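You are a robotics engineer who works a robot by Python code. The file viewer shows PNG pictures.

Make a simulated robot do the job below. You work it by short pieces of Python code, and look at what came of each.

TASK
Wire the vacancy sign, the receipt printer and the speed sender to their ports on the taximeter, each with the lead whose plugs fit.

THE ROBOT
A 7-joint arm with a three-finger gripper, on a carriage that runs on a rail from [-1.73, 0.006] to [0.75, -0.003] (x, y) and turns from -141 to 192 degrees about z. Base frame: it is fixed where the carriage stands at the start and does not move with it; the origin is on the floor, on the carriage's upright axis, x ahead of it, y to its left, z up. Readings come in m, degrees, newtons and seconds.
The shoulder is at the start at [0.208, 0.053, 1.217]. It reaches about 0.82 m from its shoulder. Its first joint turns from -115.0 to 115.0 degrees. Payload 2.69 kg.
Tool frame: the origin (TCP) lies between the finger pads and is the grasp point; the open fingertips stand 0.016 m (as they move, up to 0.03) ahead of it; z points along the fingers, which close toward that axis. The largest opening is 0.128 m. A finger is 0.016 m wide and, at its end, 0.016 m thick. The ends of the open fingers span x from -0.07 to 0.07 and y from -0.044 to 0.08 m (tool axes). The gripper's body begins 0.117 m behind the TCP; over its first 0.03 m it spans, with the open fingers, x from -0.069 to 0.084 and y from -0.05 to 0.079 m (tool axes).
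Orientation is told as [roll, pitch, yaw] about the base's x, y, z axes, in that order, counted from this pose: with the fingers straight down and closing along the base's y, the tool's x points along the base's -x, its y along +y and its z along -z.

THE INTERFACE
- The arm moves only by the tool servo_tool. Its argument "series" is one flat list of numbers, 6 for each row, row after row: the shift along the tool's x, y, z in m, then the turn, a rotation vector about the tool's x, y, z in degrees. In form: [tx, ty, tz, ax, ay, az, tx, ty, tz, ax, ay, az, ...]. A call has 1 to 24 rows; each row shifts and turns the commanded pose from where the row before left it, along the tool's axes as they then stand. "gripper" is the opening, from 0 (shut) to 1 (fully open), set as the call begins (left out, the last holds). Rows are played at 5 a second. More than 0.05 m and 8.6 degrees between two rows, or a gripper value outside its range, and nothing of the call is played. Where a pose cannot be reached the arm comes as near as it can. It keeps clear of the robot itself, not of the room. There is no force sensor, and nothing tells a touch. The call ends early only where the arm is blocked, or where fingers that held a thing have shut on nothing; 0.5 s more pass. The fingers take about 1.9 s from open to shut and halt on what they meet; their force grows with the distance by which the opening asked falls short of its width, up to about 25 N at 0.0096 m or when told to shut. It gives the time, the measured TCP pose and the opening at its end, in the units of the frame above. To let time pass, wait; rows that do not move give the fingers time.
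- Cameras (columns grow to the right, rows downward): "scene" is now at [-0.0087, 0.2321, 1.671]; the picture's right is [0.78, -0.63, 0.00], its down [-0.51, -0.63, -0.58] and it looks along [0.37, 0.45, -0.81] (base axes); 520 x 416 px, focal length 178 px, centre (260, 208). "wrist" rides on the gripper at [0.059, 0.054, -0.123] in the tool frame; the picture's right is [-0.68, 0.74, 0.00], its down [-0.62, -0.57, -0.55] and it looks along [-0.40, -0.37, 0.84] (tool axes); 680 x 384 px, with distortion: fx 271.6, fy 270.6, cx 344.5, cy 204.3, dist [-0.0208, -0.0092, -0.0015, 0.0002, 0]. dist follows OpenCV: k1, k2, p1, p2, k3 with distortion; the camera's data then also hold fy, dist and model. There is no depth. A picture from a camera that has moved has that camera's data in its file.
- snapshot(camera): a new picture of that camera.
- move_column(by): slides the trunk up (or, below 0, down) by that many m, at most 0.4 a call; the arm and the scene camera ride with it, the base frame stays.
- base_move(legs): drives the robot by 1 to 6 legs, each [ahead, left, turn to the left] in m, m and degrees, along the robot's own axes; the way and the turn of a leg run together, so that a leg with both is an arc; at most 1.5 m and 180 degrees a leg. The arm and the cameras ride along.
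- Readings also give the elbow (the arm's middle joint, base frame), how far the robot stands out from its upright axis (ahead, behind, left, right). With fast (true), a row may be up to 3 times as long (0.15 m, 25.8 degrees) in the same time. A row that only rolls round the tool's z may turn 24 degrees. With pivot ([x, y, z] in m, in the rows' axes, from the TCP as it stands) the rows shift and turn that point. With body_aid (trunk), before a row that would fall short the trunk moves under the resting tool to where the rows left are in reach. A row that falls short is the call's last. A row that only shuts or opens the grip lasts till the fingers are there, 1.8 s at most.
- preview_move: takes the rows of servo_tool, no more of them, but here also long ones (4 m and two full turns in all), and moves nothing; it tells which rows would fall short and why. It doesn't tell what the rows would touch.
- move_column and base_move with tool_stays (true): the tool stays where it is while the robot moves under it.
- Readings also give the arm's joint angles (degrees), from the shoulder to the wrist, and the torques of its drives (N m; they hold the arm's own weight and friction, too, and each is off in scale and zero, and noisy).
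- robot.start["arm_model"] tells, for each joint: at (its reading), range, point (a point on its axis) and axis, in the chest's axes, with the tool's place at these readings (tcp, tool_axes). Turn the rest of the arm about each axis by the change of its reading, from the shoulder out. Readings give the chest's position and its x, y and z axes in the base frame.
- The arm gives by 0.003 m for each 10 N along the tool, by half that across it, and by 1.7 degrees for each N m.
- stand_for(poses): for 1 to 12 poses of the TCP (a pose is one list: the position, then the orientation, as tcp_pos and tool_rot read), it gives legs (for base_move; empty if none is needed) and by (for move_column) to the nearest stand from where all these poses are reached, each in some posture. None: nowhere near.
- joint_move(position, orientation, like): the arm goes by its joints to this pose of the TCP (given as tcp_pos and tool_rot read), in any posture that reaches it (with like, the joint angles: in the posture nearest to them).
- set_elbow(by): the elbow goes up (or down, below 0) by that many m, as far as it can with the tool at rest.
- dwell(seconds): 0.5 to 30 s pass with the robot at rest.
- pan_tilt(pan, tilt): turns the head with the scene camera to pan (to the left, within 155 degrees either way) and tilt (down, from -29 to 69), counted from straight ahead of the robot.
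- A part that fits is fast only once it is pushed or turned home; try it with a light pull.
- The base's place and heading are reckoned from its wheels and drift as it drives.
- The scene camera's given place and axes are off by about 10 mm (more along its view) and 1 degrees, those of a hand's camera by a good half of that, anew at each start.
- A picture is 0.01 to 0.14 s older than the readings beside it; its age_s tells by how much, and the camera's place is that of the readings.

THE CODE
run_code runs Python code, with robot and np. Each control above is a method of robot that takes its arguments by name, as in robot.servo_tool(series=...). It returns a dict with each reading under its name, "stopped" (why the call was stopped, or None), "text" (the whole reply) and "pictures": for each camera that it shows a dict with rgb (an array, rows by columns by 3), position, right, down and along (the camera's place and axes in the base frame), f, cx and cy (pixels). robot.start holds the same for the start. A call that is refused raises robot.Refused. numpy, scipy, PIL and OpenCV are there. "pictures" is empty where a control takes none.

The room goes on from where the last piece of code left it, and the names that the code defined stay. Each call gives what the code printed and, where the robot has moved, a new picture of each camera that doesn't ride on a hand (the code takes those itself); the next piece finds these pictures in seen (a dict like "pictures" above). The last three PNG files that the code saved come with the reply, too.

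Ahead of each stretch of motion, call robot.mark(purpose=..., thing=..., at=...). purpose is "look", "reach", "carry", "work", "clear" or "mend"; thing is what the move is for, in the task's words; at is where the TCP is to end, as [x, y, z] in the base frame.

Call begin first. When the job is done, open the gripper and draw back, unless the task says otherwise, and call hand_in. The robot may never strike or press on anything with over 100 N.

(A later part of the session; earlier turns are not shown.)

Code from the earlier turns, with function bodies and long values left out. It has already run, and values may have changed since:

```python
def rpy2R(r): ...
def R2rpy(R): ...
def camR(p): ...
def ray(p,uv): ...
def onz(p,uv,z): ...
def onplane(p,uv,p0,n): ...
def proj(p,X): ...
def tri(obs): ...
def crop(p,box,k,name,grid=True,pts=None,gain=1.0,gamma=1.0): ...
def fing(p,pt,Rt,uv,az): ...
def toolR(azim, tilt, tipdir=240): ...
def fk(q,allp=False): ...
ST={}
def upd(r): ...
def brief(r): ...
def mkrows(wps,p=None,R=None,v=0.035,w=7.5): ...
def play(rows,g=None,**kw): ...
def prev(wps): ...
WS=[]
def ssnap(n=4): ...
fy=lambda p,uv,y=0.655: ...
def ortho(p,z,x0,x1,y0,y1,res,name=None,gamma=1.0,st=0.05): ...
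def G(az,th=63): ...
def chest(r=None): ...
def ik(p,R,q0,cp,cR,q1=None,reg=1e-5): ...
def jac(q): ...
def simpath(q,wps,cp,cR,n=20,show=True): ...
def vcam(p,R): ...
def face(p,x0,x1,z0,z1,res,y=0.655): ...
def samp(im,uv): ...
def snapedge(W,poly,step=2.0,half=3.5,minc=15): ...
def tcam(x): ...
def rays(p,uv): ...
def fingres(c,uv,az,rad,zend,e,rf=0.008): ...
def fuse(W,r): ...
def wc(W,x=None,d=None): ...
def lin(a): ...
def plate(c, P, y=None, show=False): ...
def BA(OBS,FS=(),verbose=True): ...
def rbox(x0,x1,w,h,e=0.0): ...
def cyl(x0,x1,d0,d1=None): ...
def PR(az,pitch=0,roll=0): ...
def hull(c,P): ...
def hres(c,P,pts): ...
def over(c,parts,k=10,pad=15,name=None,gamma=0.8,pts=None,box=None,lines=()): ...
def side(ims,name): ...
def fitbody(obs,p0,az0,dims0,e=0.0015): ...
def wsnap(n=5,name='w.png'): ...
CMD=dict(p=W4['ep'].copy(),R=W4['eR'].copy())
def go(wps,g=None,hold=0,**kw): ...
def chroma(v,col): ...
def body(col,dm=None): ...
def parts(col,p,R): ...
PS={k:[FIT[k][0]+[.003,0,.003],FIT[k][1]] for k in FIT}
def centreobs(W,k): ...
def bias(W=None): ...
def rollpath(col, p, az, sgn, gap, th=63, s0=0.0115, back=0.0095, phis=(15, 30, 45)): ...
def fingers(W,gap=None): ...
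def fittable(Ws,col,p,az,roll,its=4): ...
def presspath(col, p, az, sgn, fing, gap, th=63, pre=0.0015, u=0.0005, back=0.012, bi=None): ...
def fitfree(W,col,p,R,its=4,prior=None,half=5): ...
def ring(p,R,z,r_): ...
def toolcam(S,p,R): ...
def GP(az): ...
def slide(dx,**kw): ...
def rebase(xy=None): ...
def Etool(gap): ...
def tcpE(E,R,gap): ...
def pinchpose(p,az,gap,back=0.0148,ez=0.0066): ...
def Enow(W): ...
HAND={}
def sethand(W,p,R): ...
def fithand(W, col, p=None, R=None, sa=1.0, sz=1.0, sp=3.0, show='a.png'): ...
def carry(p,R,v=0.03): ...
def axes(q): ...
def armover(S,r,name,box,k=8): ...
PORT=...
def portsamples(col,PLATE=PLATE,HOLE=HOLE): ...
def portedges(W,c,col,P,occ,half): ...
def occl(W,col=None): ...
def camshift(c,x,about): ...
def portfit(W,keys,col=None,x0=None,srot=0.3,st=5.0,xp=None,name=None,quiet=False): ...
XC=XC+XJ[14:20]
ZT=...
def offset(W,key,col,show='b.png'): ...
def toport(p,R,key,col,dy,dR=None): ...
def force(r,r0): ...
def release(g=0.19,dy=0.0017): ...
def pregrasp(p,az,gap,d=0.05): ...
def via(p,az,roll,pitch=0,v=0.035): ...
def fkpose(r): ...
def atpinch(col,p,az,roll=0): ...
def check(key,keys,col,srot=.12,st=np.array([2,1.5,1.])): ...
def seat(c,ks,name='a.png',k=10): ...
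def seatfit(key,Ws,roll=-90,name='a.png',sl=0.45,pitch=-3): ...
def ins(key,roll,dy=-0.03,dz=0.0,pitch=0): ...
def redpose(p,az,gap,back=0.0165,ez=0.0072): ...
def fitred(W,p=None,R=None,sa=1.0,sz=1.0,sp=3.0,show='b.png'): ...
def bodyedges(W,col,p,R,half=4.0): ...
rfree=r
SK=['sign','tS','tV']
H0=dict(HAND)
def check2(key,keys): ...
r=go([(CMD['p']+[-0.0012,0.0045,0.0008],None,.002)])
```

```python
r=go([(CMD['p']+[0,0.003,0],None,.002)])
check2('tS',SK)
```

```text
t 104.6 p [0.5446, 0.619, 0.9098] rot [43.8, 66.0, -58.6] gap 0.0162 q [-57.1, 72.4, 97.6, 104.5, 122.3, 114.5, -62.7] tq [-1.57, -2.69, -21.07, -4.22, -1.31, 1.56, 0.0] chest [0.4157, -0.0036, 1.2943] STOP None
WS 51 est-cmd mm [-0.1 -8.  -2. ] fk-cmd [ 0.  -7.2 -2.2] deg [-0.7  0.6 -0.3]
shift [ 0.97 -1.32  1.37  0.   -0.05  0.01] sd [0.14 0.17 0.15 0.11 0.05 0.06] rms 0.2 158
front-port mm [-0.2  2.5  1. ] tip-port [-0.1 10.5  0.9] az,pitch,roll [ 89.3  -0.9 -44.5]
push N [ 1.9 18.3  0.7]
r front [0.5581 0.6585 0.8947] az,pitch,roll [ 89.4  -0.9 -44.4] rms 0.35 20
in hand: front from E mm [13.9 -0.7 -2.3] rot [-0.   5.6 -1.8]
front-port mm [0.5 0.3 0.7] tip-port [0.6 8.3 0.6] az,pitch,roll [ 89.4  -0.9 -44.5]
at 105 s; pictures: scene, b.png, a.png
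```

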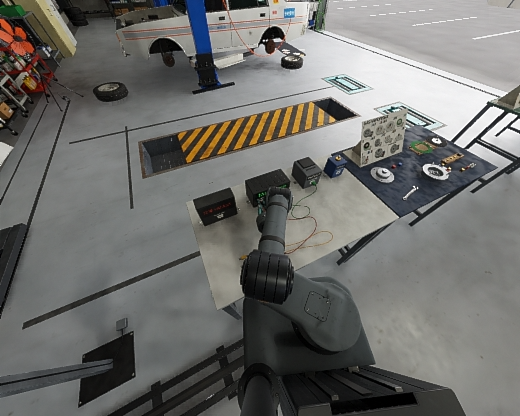

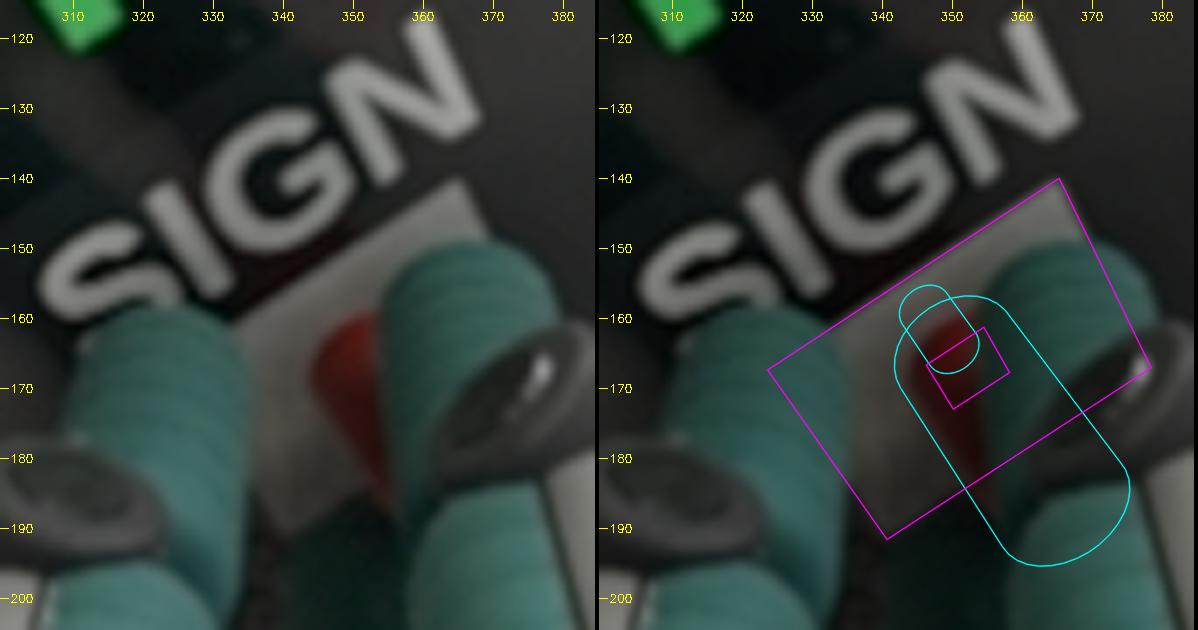

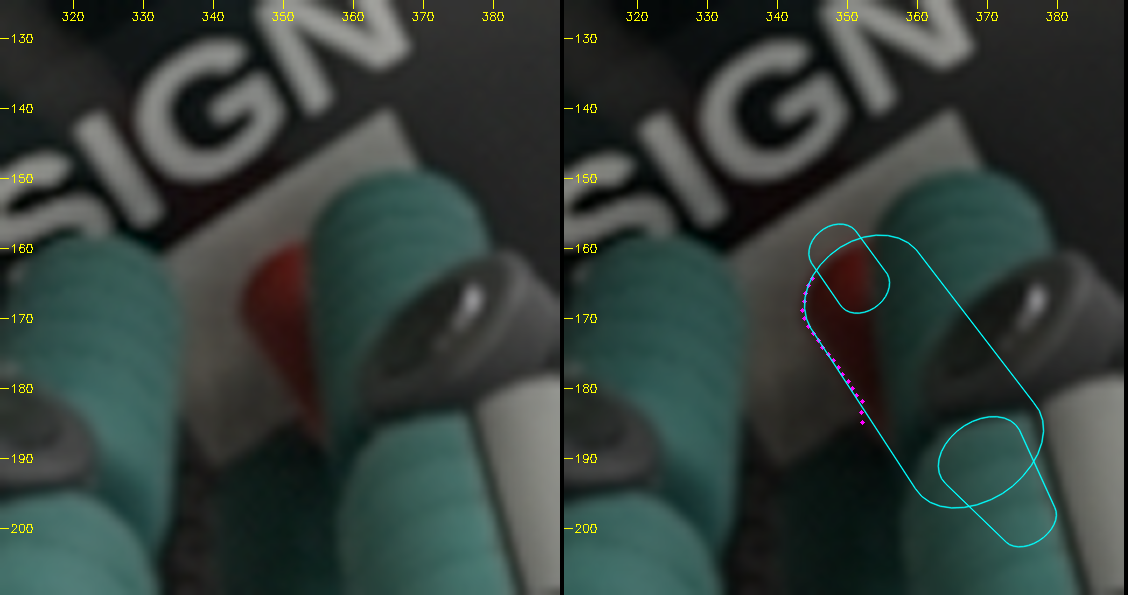

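```python
robot.mark(purpose='work',thing='light pull on the plug in the SIGN port',at=[float(x) for x in CMD['p']+[0,-.011,0]])
r=go([(CMD['p']+[0.0005,-0.0108,-0.0005],None,.005)])
check2('tS',SK)
```

```text
t 105.5 p [0.5449, 0.6188, 0.9096] rot [44.8, 66.3, -56.8] gap 0.0162 q [-57.2, 74.0, 97.9, 104.3, 119.6, 115.2, -64.0] tq [0.9, 1.28, -15.14, -0.2, 0.28, 1.92, -0.07] chest [0.4171, -0.0009, 1.295] STOP None
WS 52 est-cmd mm [-0.1  1.3  0.3] fk-cmd [0.  1.3 0.9] deg [-0.12  0.41  0.52]
shift [ 0.68 -0.17 -0.55 -0.01 -0.03 -0.01] sd [0.14 0.17 0.15 0.11 0.05 0.06] rms 0.2 158
front-port mm [-0.4  2.5  1.3] tip-port [-0.5 10.5  1.2] az,pitch,roll [ 90.1  -0.3 -44.6]
push N [ 2.5 -0.7  2.3]
r front [0.5583 0.6572 0.8968] az,pitch,roll [ 89.8  -0.3 -44.6] rms 0.28 20
in hand: front from E mm [13.6 -0.8 -2.4] rot [-0.   5.8 -2. ]
front-port mm [0.5 0.2 0.9] tip-port [0.5 8.2 0.9] az,pitch,roll [ 89.8  -0.4 -44.6]
at 105 s; pictures: scene, b.png, a.png
```

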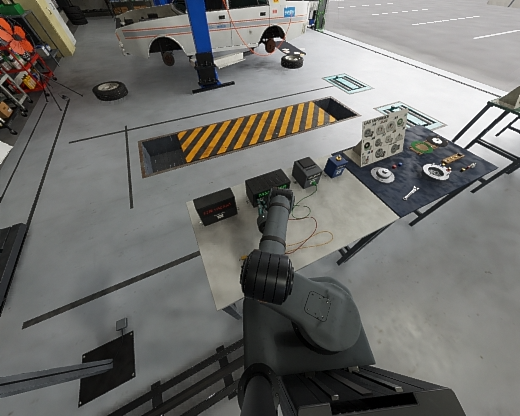

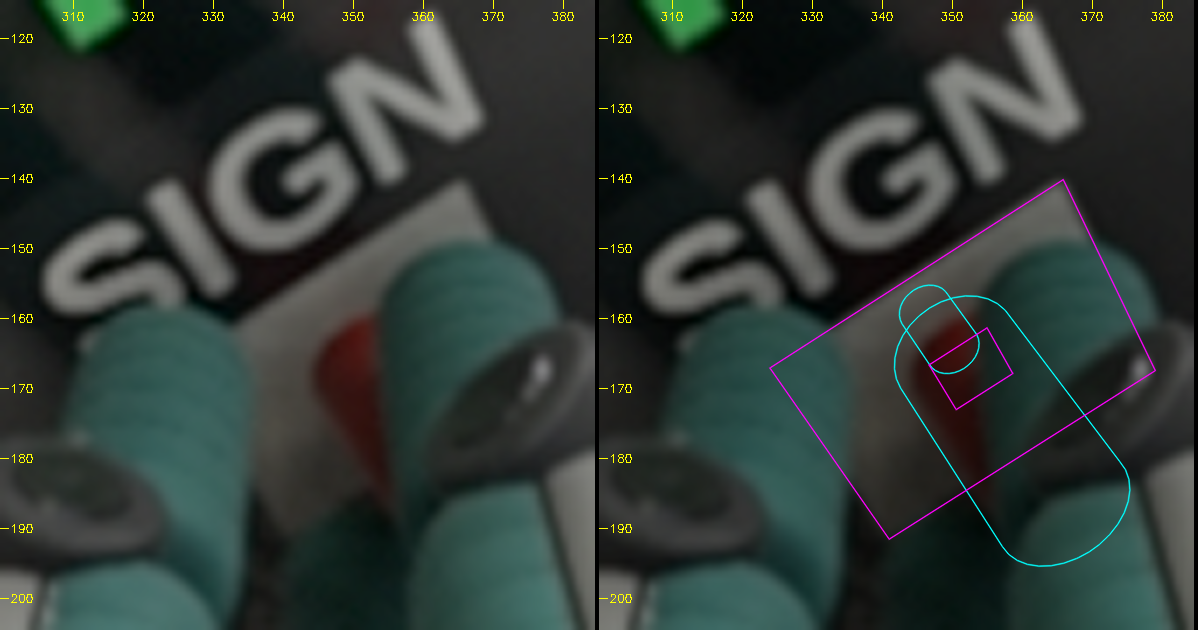

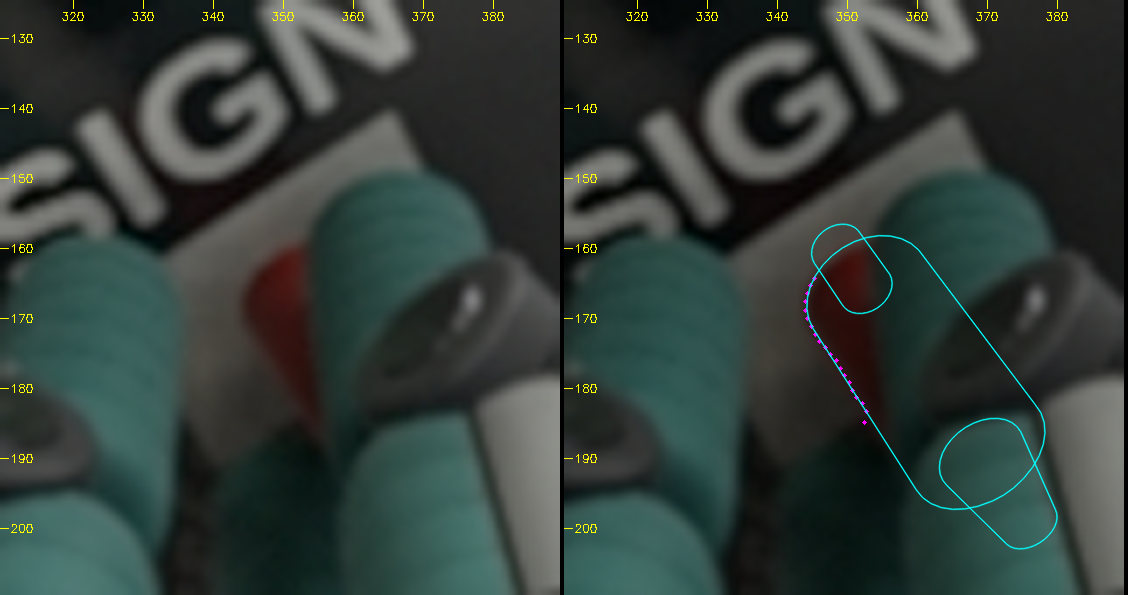

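```python
wp=release(dy=0.001)
robot.mark(purpose='clear',thing='plug in the SIGN port',at=[float(x) for x in wp[-1][0]])
wp+=[via([0.54,0.565,0.935],100,-40,v=.025)]
r=go(wp,g=0.19)
W53=wsnap();portfit(W53,['sign','tV'],None,srot=.15);seatfit('tS',[W53],name='a.png',pitch=0);S5=ssnap();crop(S5,(200,150,360,290),7,'b.png',gamma=.7);
```

```text
t 108.2 p [0.5302, 0.5412, 0.9513] rot [31.9, 65.8, -63.7] gap 0.0242 q [-59.7, 95.2, 89.1, 124.5, 98.2, 114.2, -75.5] tq [-0.5, -0.43, -12.92, 1.84, -0.8, 0.68, 0.02] chest [0.4171, -0.0021, 1.2936] STOP None
WS 53 est-cmd mm [ 0.8 -0.1 -0.1] fk-cmd [ 1.1  0.2 -0.3] deg [-0.1  -0.12  0.18]
shift [ 0.96 -1.42  0.81  0.   -0.   -0.01] sd [0.34 0.29 0.28 0.14 0.08 0.1 ] rms 0.14 148
plate shift [-0.2  0.1] 47
tS front-port [ 0.  -0.1  0.   3.7 -0.4 -0. ] sd [0.3 1.4 0.4 1.5 3.9 3. ]
at 108 s; pictures: scene, w.png, a.png, b.png
```

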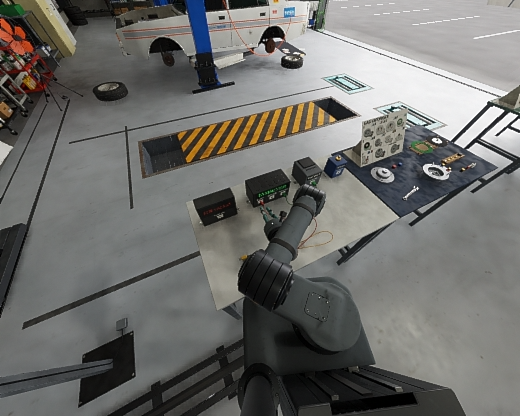

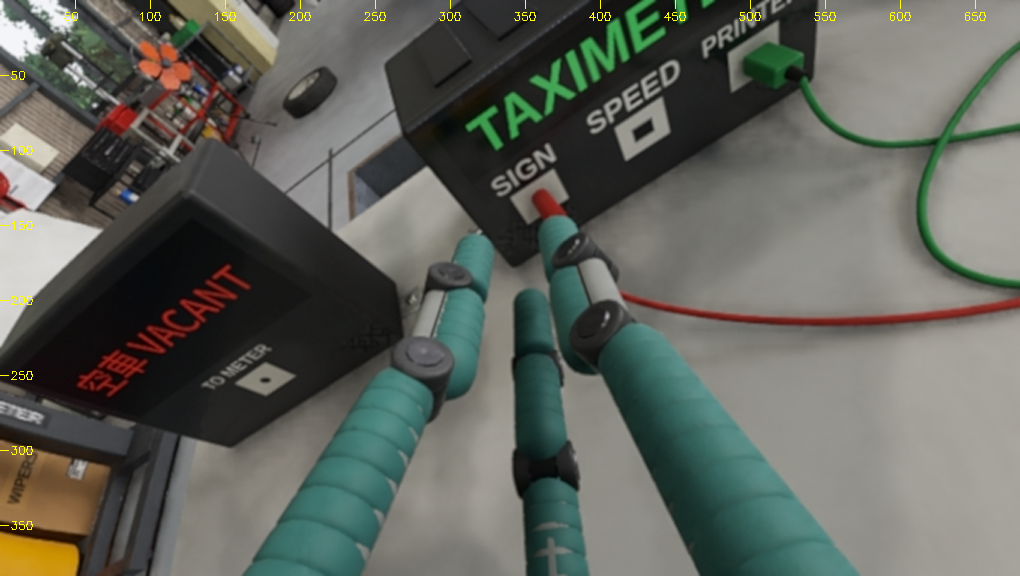

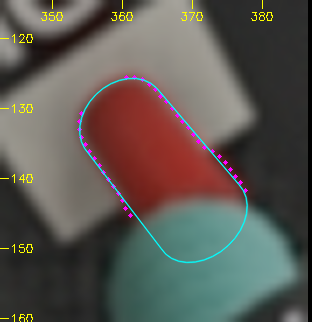

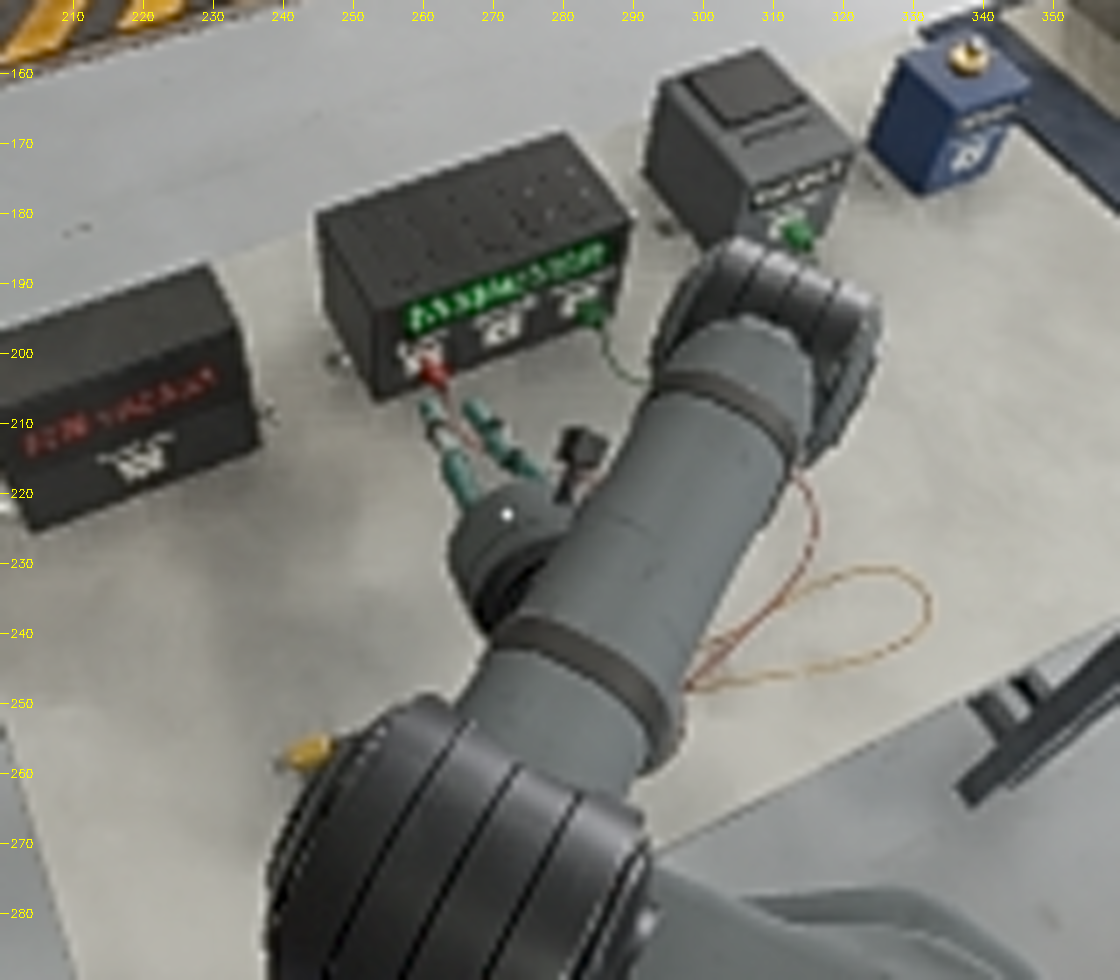

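```python
PS['r2n'][1]=202.0
wp=[via([0.545,0.46,0.935],150,-12),pregrasp(*PS['r2n'],0.0243)];prev(wp)
robot.mark(purpose='reach',thing='second plug of the sign lead',at=[float(x) for x in pinchpose(*PS['r2n'],0.024)])
r=go(wp)
W54=wsnap();p,az,ED=fittable([W54],'r',*PS['r2n'],0);over(wc(W54),parts('r',p,PR(az)),k=9,pad=25,pts=ED[0],name='a.png');fittable([W54],'y',*PS['y2'],0);
```

```text
16 every row is in reach
t 111.7 p [0.5817, 0.349, 0.9082] rot [-44.7, 50.3, -29.7] gap 0.0242 q [10.0, 18.7, 92.0, 70.2, -12.4, 95.9, 6.9] tq [-0.99, 0.52, -15.4, 0.34, 0.27, 1.33, 0.02] chest [0.4175, -0.0018, 1.292] STOP None
WS 54 est-cmd mm [0.8 0.3 0.4] fk-cmd [0.6 0.5 0.6] deg [-0.26 -0.07  0.41]
r front [0.5073 0.3189 0.8572] az 203.1 rms 0.16 30
y front [0.3271 0.3629 0.8596] az 172.7 rms 0.0 3
at 112 s; pictures: scene, w.png, a.png
```

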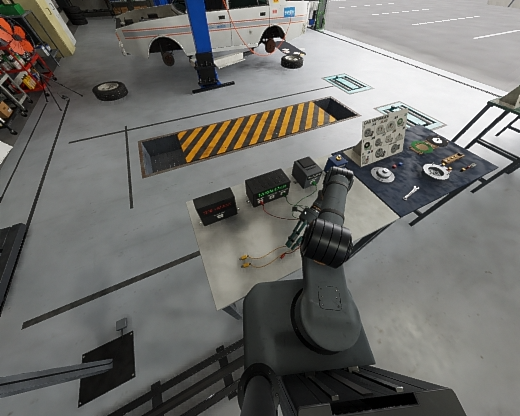

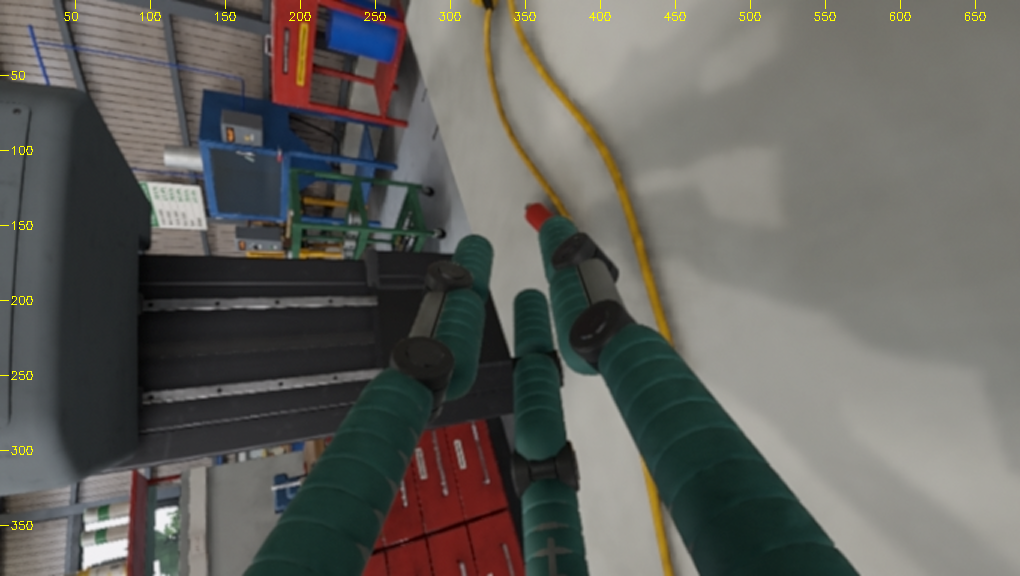

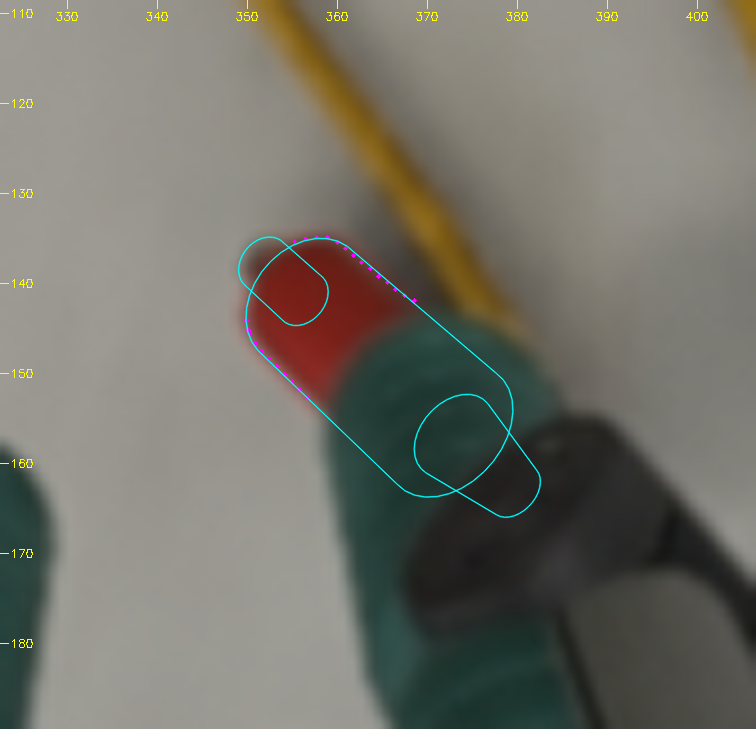

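```python
az=202.2
tp,Rr=redpose(p,az,0.0242,back=0.0175);tp=tp+[0,-0.0003,-0.0008]
r=go([(tp-Rr[:,2]*0.010+[0,0,.005],Rr,0.014),(tp,Rr,0.007)])
p2,az2=atpinch('r',p,az);print(Enow(WS[-1])-[0,0,ZT]);force(r,W54['r']);
```

```text
t 113.1 p [0.545, 0.332, 0.8792] rot [-40.9, 53.3, -26.6] gap 0.0241 q [6.6, 23.0, 94.9, 76.9, -6.0, 84.0, 4.8] tq [-1.65, -0.33, -12.62, 1.07, 0.34, 0.82, -0.01] chest [0.4175, -0.0021, 1.292] STOP None
WS 55 est-cmd mm [1.  0.1 0.4] fk-cmd [0.9 0.  0.8] deg [-0.03  0.06  0.21]
r front [0.507  0.3205 0.8572] az 200.9 rms 0.09 36
front from E [18.1 -2.2 -0.4]
[0.5246 0.3253 0.0068]
push N [-4.9 -1.5 -5.3]
at 113 s; pictures: scene, a.png
```

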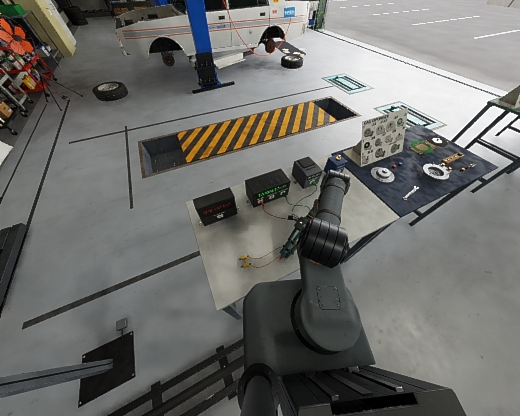

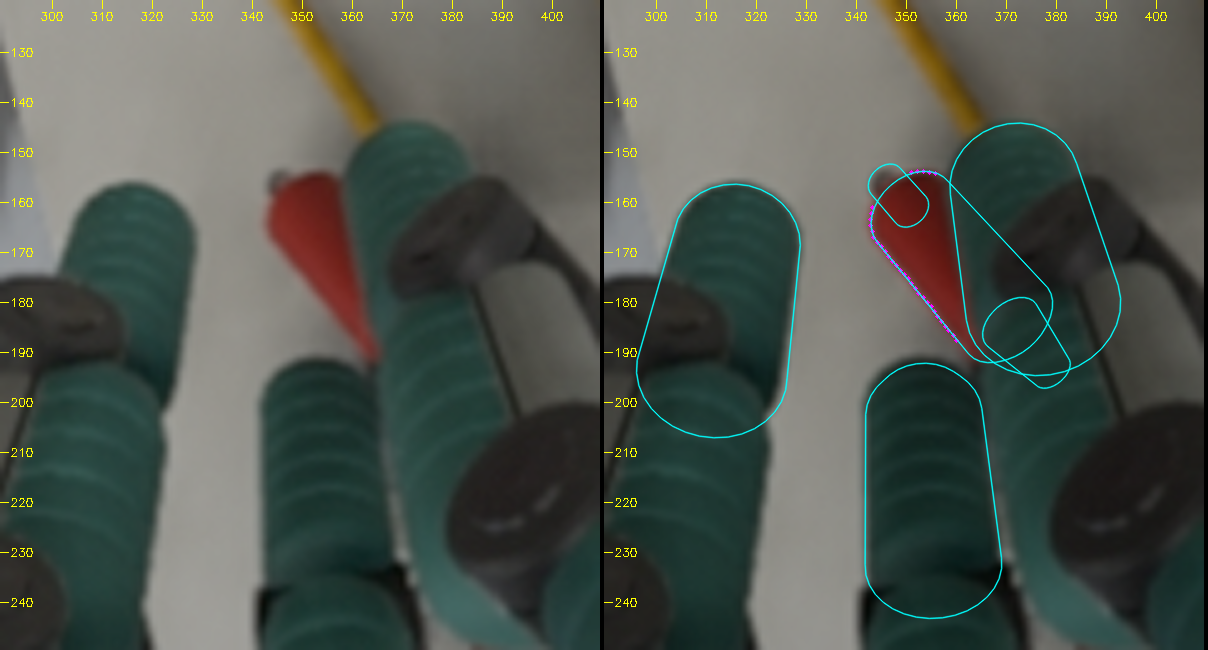

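```python
r=go([(CMD['p']+PR(az)@[0.0006,-0.0017,-0.0006],None)],g=0.152)
r=go([(CMD['p'],None)],g=0.05,hold=1)
W56=wsnap(name=None);print(Enow(W56)-[0,0,ZT]);fitred(W56,p2,PR(az,0,-3.5),sp=1.5,show='a.png')
assert 0.015<r['finger_gap']<0.018
robot.mark(purpose='carry',thing='sign lead plug to the vacancy sign',at=[0.30,0.61,0.91])
r=go([(CMD['p']+[0.003,0.003,0.028],None,.011)])
W57=wsnap();fitred(W57);
```

```text
t 113.9 p [0.543, 0.3331, 0.8779] rot [-41.2, 53.2, -26.7] gap 0.0189 q [6.4, 22.7, 95.3, 76.4, -5.9, 84.3, 4.9] tq [-0.63, -0.2, -13.48, -0.11, 0.56, 0.95, -0.06] chest [0.417, -0.0022, 1.2919] STOP None
t 114.9 p [0.543, 0.3342, 0.8783] rot [-41.2, 53.2, -26.7] gap 0.0169 q [6.5, 22.6, 95.3, 76.2, -6.0, 84.5, 4.9] tq [-0.45, -0.08, -13.95, 0.77, 0.12, 1.38, 0.01] chest [0.4178, -0.0022, 1.2912] STOP None
WS 56 est-cmd mm [ 0.6  0.4 -0.4] fk-cmd [ 0.6  0.4 -0.1] deg [-0.25  0.03  0.39]
[0.5222 0.3264 0.007 ]
r front [0.5064 0.3207 0.8573] az,pitch,roll [-159.6   -0.3   -3.3] rms 0.46 28
in hand: front from E mm [16.8 -0.8 -0.6] rot [ 0.   0.6 -2.2]
t 115.9 p [0.5471, 0.3363, 0.9051] rot [-40.9, 53.4, -26.7] gap 0.0169 q [6.0, 23.6, 89.9, 81.8, -6.1, 84.4, 4.4] tq [-0.17, -0.53, -14.09, 0.81, 0.03, 1.51, -0.05] chest [0.4178, -0.0024, 1.2912] STOP None
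WS 57 est-cmd mm [ 0.7 -0.6 -1.5] fk-cmd [ 0.6 -0.7 -1. ] deg [0.09 0.27 0.2 ]
r front [0.5093 0.3229 0.8842] az,pitch,roll [-159.9   -0.4   -3.7] rms 0.42 29
in hand: front from E mm [16.9 -0.8 -0.7] rot [ 0.   0.7 -2.3]
at 116 s; pictures: scene, a.png, w.png, b.png
```

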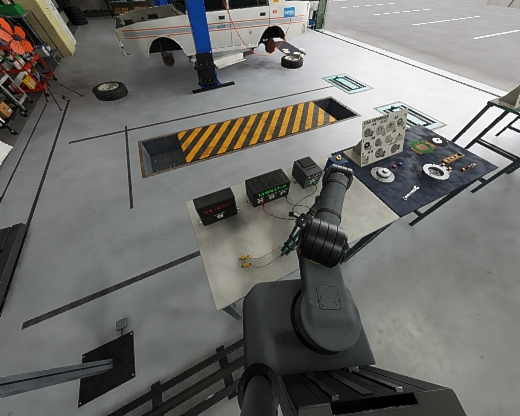

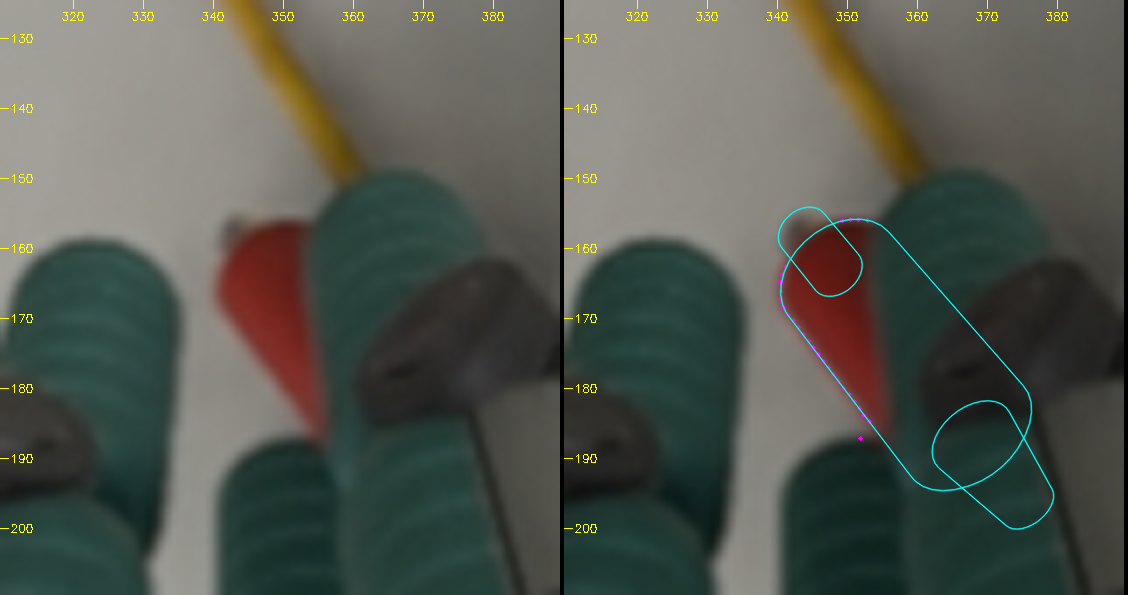

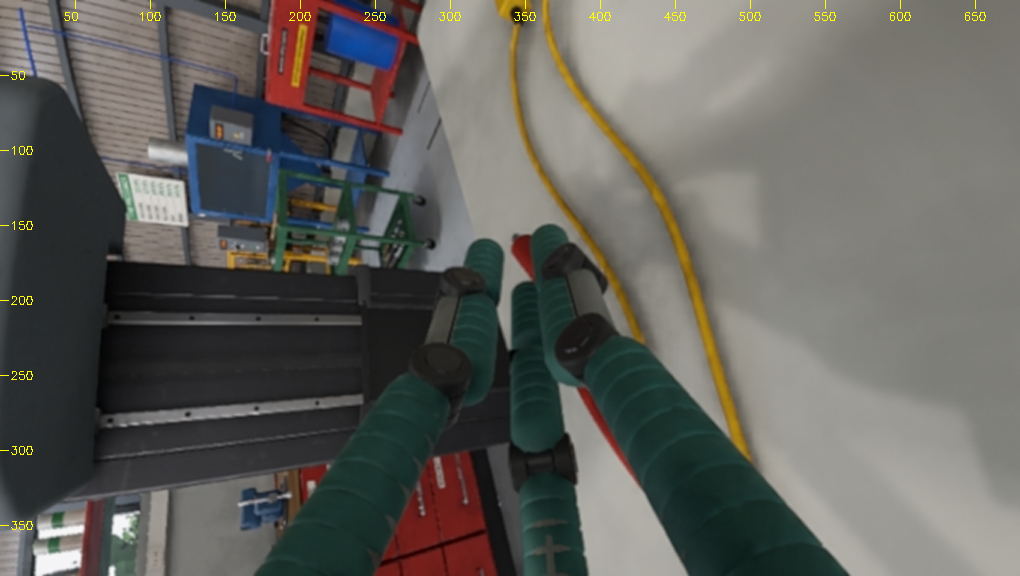

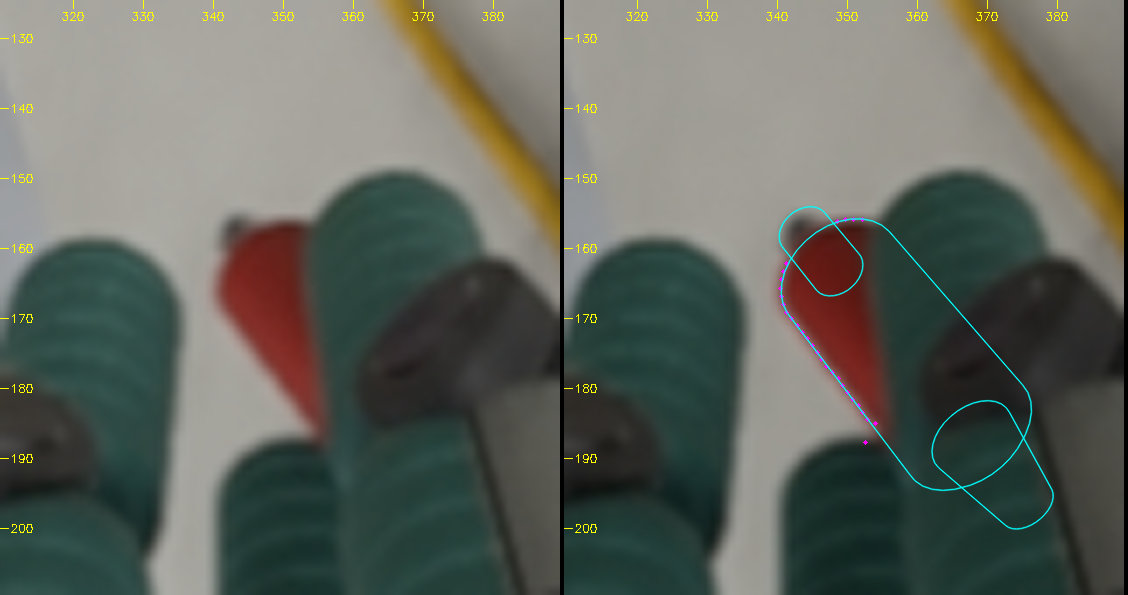

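```python
HR=dict(HAND);P=PORT['sign'][1]
wp=[carry([0.51,0.39,0.925],PR(178,0,-8),.025),carry([0.53,0.49,0.935],PR(135,0,-25)),carry([0.545,0.55,0.93],PR(105,0,-45))]
prev(wp);r=go(wp)
r=slide(-0.225);rebase()
wp=[carry(P+[0,-0.032,0.005],PR(90,0,-55),.018)];prev(wp);r=go(wp,hold=1)
W58=wsnap();GK=['sign','tV'];portfit(W58,GK,'r',srot=.12);p,R=offset(W58,'sign','r');seatfit('tS',[W53,W58],name='a.png',pitch=0)
ct=tcam(XC)
for uv in ((397,168),(412,183),(408,190)): X=onplane(ct,uv,[0,0,0],[1,0,0]);print(X[1]-0.0203,X[2])
```

```text
15 every row is in reach
t 119.4 p [0.5402, 0.5075, 0.9428] rot [41.6, 63.2, -47.9] gap 0.0169 q [-46.6, 99.4, 92.9, 125.7, 84.5, 104.1, -87.3] tq [0.15, -0.07, -12.23, 3.04, -1.11, 0.54, 0.05] chest [0.4175, -0.0023, 1.2908] STOP None
t 121.4 p [0.316, 0.5091, 0.9432] rot [41.6, 63.1, -48.0] gap 0.0169 q [-46.7, 99.1, 92.6, 125.8, 84.8, 104.2, -87.2] tq [-0.73, 0.4, -11.73, 2.9, -0.98, 0.72, -0.03] chest [0.1909, -0.0006, 1.2916] STOP None
[0.1913, -0.0022, 69.5]
5 every row is in reach
t 123.0 p [0.2965, 0.5858, 0.9105] rot [58.1, 57.4, -48.6] gap 0.0169 q [-62.3, 71.4, 99.6, 111.3, 123.6, 131.0, -80.9] tq [-0.5, 0.0, -13.52, 1.32, -0.25, 1.03, 0.03] chest [0.1909, -0.002, 1.2903] STOP None
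WS 58 est-cmd mm [ 0.   0.6 -2.2] fk-cmd [ 0.   0.4 -2.3] deg [-0.07  0.12  0.04]
shift [ 1.21 -1.03  1.17 -0.   -0.04 -0.02] sd [0.11 0.53 0.38 0.12 0.06 0.08] rms 0.19 98
front-port mm [  1.2 -32.4   3.9] tip-port [  1.2 -24.4   3.9] az,pitch,roll [ 90.   -0.1 -54.9]
plate shift [-0.2  0.1] 47
plate shift [-0.6  0.2] 44
tS front-port [ 0.  -0.3  0.1  3.5 -1.2 -0.1] sd [0.3 0.5 0.3 1.4 1.1 3. ]
0.011765897597503391 -0.008439075783095981
0.015367834715188572 -0.028293965581365488
0.012667444048778495 -0.030969957823136884
at 123 s; pictures: scene, w.png, b.png, a.png
```

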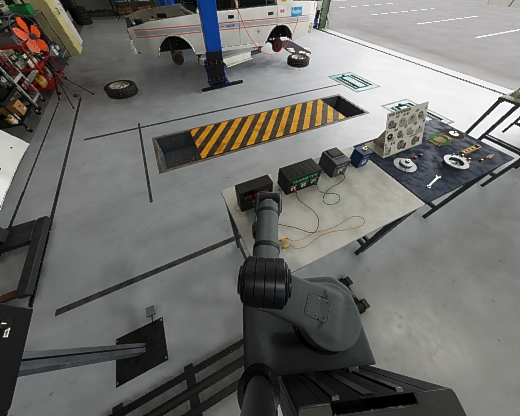

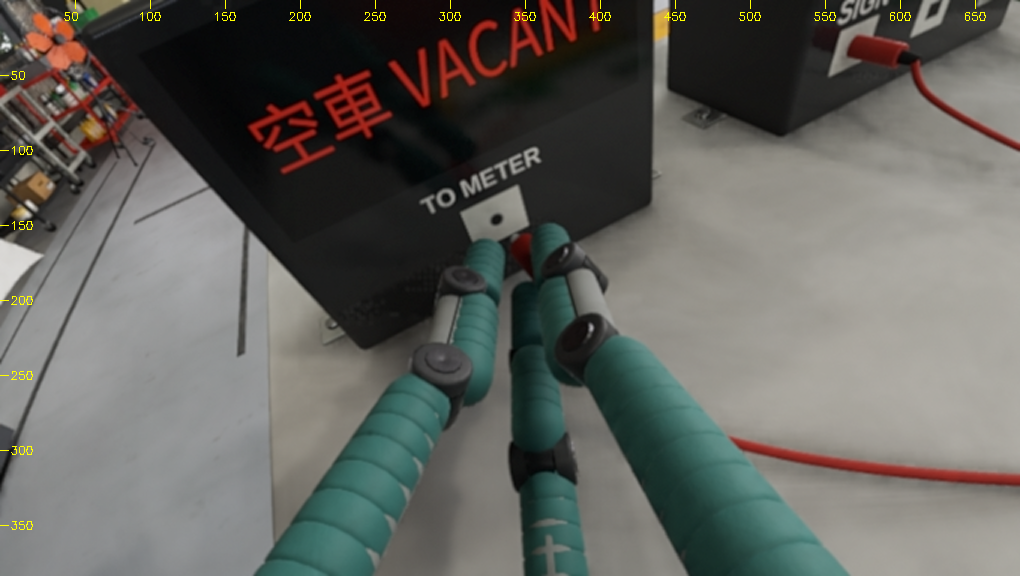

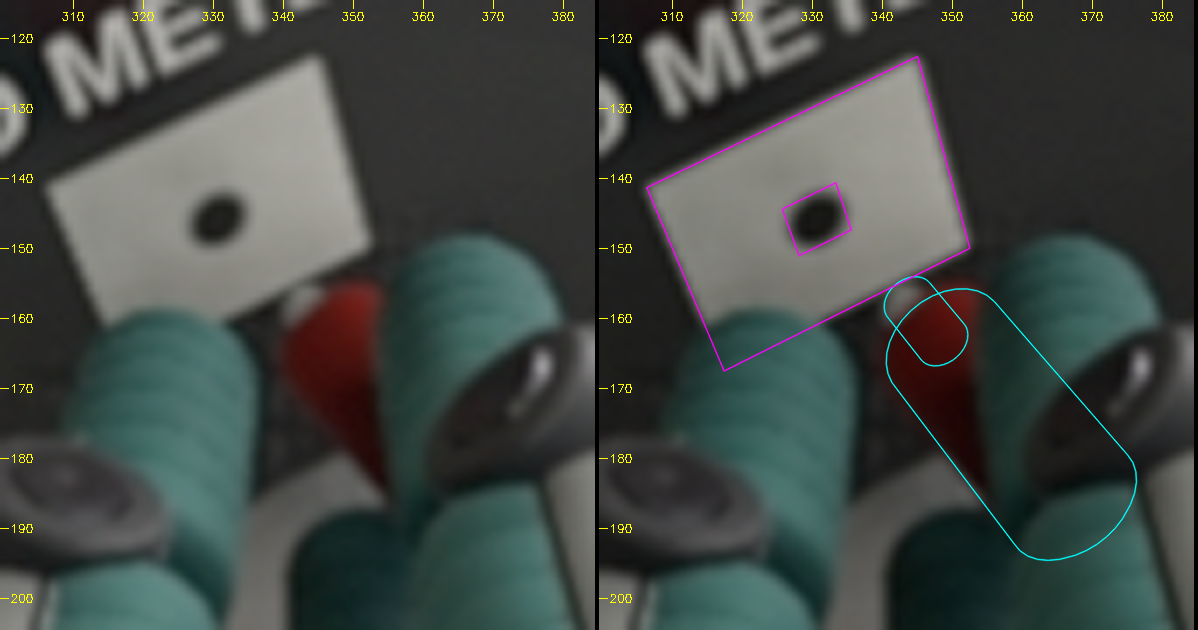

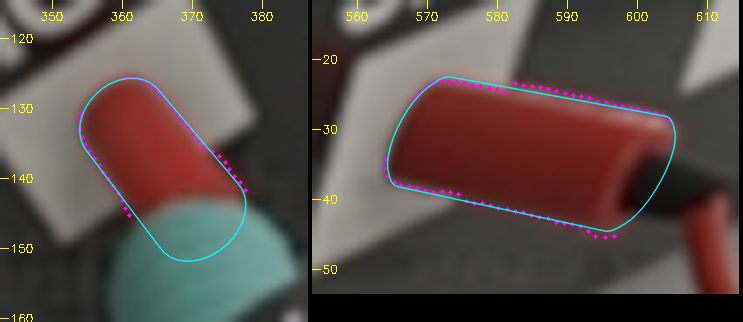

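```python
tp,Rn=toport(p,R,'sign','r',-0.003)
r=go([(tp+[0,-0.006,0.0003],Rn,.009),(tp,Rn,.004)],hold=1)
x=W58['x'];W=wsnap(name=None);fitred(W,sa=.4,sz=.5,sp=1.5,show='a.png');portfit(W,GK,'r',xp=x,srot=.12,st=1.5);p,R=offset(W,'sign','r');rfree=r
```

```text
t 124.0 p [0.2955, 0.6073, 0.9087] rot [58.2, 57.3, -48.4] gap 0.0169 q [-59.8, 65.1, 99.4, 108.9, 129.9, 127.1, -76.1] tq [-0.96, 0.2, -13.54, 0.8, -0.11, 1.21, -0.04] chest [0.1906, -0.0015, 1.2903] STOP None
WS 59 est-cmd mm [ 0.  -1.1 -0.9] fk-cmd [-0.1 -1.5 -1.1] deg [-0.07  0.07  0.09]
r front [0.3116 0.6452 0.8956] az,pitch,roll [ 90.6  -0.1 -54.9] rms 0.3 29
in hand: front from E mm [17.  -0.6 -0.3] rot [-0.   0.3 -2. ]
shift [ 0.85 -0.79  0.61 -0.01 -0.01 -0.03] sd [0.19 0.53 0.39 0.12 0.06 0.08] rms 0.22 74
front-port mm [ -0.8 -12.4   0.8] tip-port [-0.9 -4.4  0.8] az,pitch,roll [ 90.6  -0.1 -54.9]
at 124 s; pictures: scene, a.png, b.png
```

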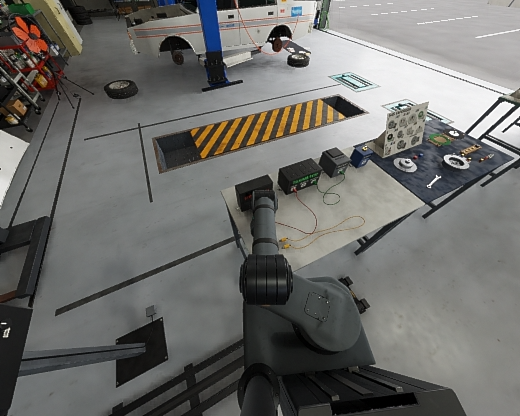

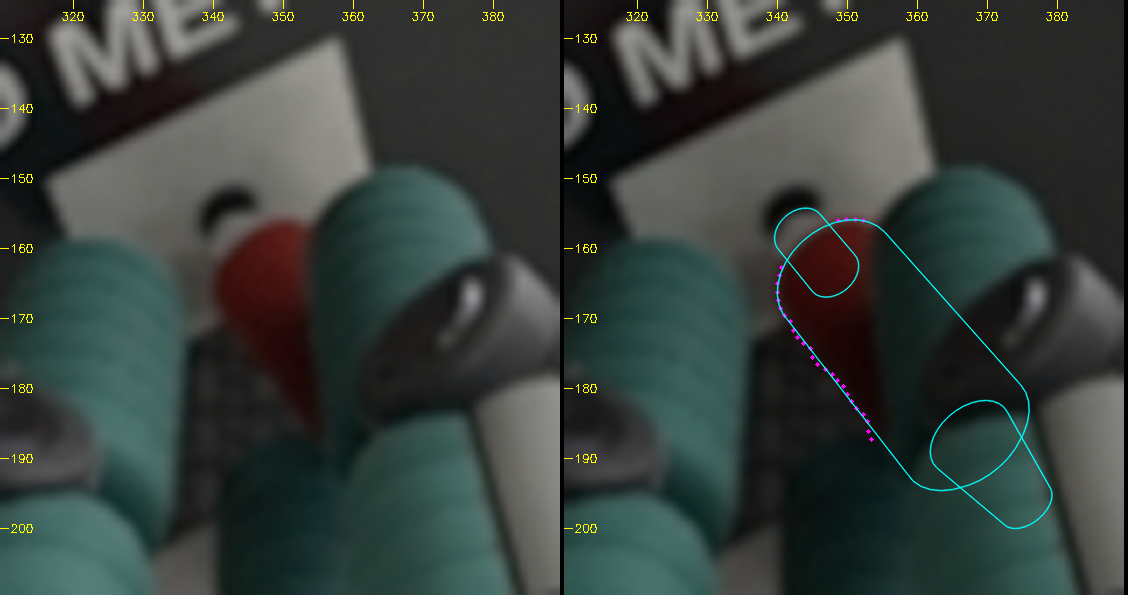

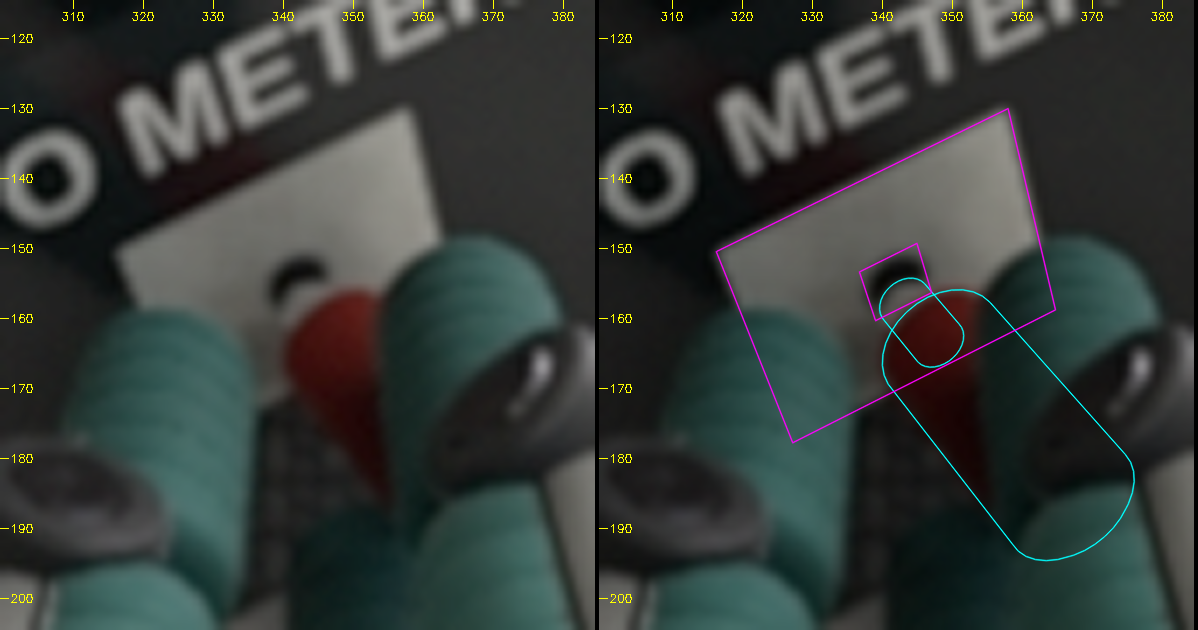

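```python
robot.mark(purpose='work',thing='push the sign lead plug into the vacancy sign',at=[float(x) for x in CMD['p']+[0.001,.012,0]])
r=go([(CMD['p']+[0.0009,0.0036,-0.0005],None,.004)],hold=1)
p,R=check('sign',GK,'r');force(r,rfree);
```

```text
t 124.7 p [0.2969, 0.6096, 0.9081] rot [58.1, 57.3, -48.4] gap 0.0169 q [-59.2, 64.0, 99.2, 108.5, 131.0, 126.1, -75.2] tq [-1.31, 0.4, -13.75, 1.01, -0.11, 1.25, -0.02] chest [0.1907, -0.0017, 1.2903] STOP None
WS 60 est-cmd mm [-0.2 -0.9 -0.6] fk-cmd [-0.3 -0.9 -0.6] deg [-0.09  0.1   0.09]
shift [ 0.59 -1.21  1.1  -0.01  0.01 -0.01] sd [0.25 0.57 0.42 0.12 0.06 0.08] rms 0.24 66
front-port mm [-0.3 -9.1  1.1] tip-port [-0.4 -1.1  1.1] az,pitch,roll [ 90.6  -0.1 -54.9]
push N [-0.4 -0.9  0.8]
at 125 s; pictures: scene, b.png
```

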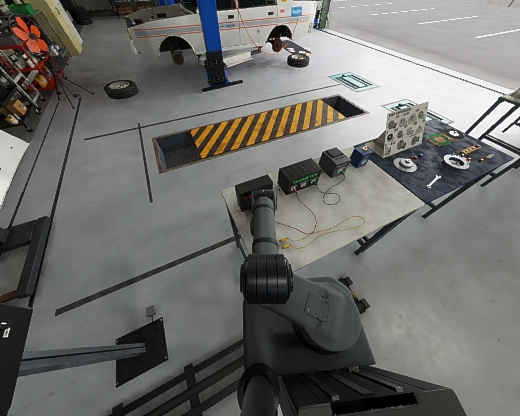

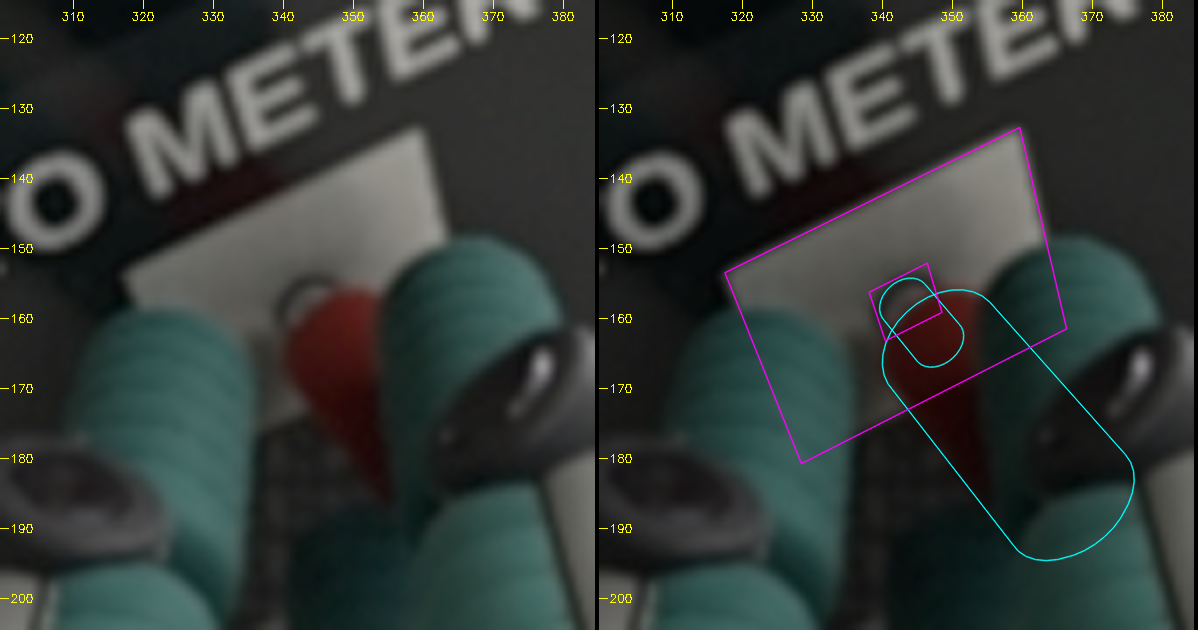

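```python
r=go([(CMD['p']+[0.0002,0.001,-0.0005],None,.004),(CMD['p']+[0.0002,0.011,-0.0005],None,.0025)])
check2('sign',GK)
```

```text
t 126.0 p [0.2978, 0.6155, 0.9081] rot [57.9, 57.1, -49.3] gap 0.0164 q [-58.5, 61.5, 98.9, 107.8, 134.7, 124.2, -73.0] tq [-1.94, -2.8, -17.6, -2.15, -1.38, 0.44, 0.07] chest [0.1914, -0.0023, 1.2924] STOP None
WS 61 est-cmd mm [ 0.5 -6.2 -0.3] fk-cmd [ 0.3 -5.9 -0.1] deg [-0.36  0.04 -0.63]
shift [ 0.04 -1.75  0.64 -0.01 -0.01  0.05] sd [0.29 0.58 0.45 0.12 0.07 0.09] rms 0.25 65
front-port mm [ 0.5 -4.2  0.3] tip-port [0.5 3.8 0.2] az,pitch,roll [ 90.   -0.4 -55. ]
push N [ 0.2 13.9 -3.2]
r front [0.3133 0.6548 0.8949] az,pitch,roll [ 90.5  -0.6 -54.9] rms 0.54 29
in hand: front from E mm [17.4 -0.5 -0.2] rot [ 0.  -0.1 -1.4]
front-port mm [ 0.2 -3.7  0.2] tip-port [0.1 4.3 0.2] az,pitch,roll [ 90.6  -0.6 -54.9]
at 126 s; pictures: scene, b.png, a.png
```

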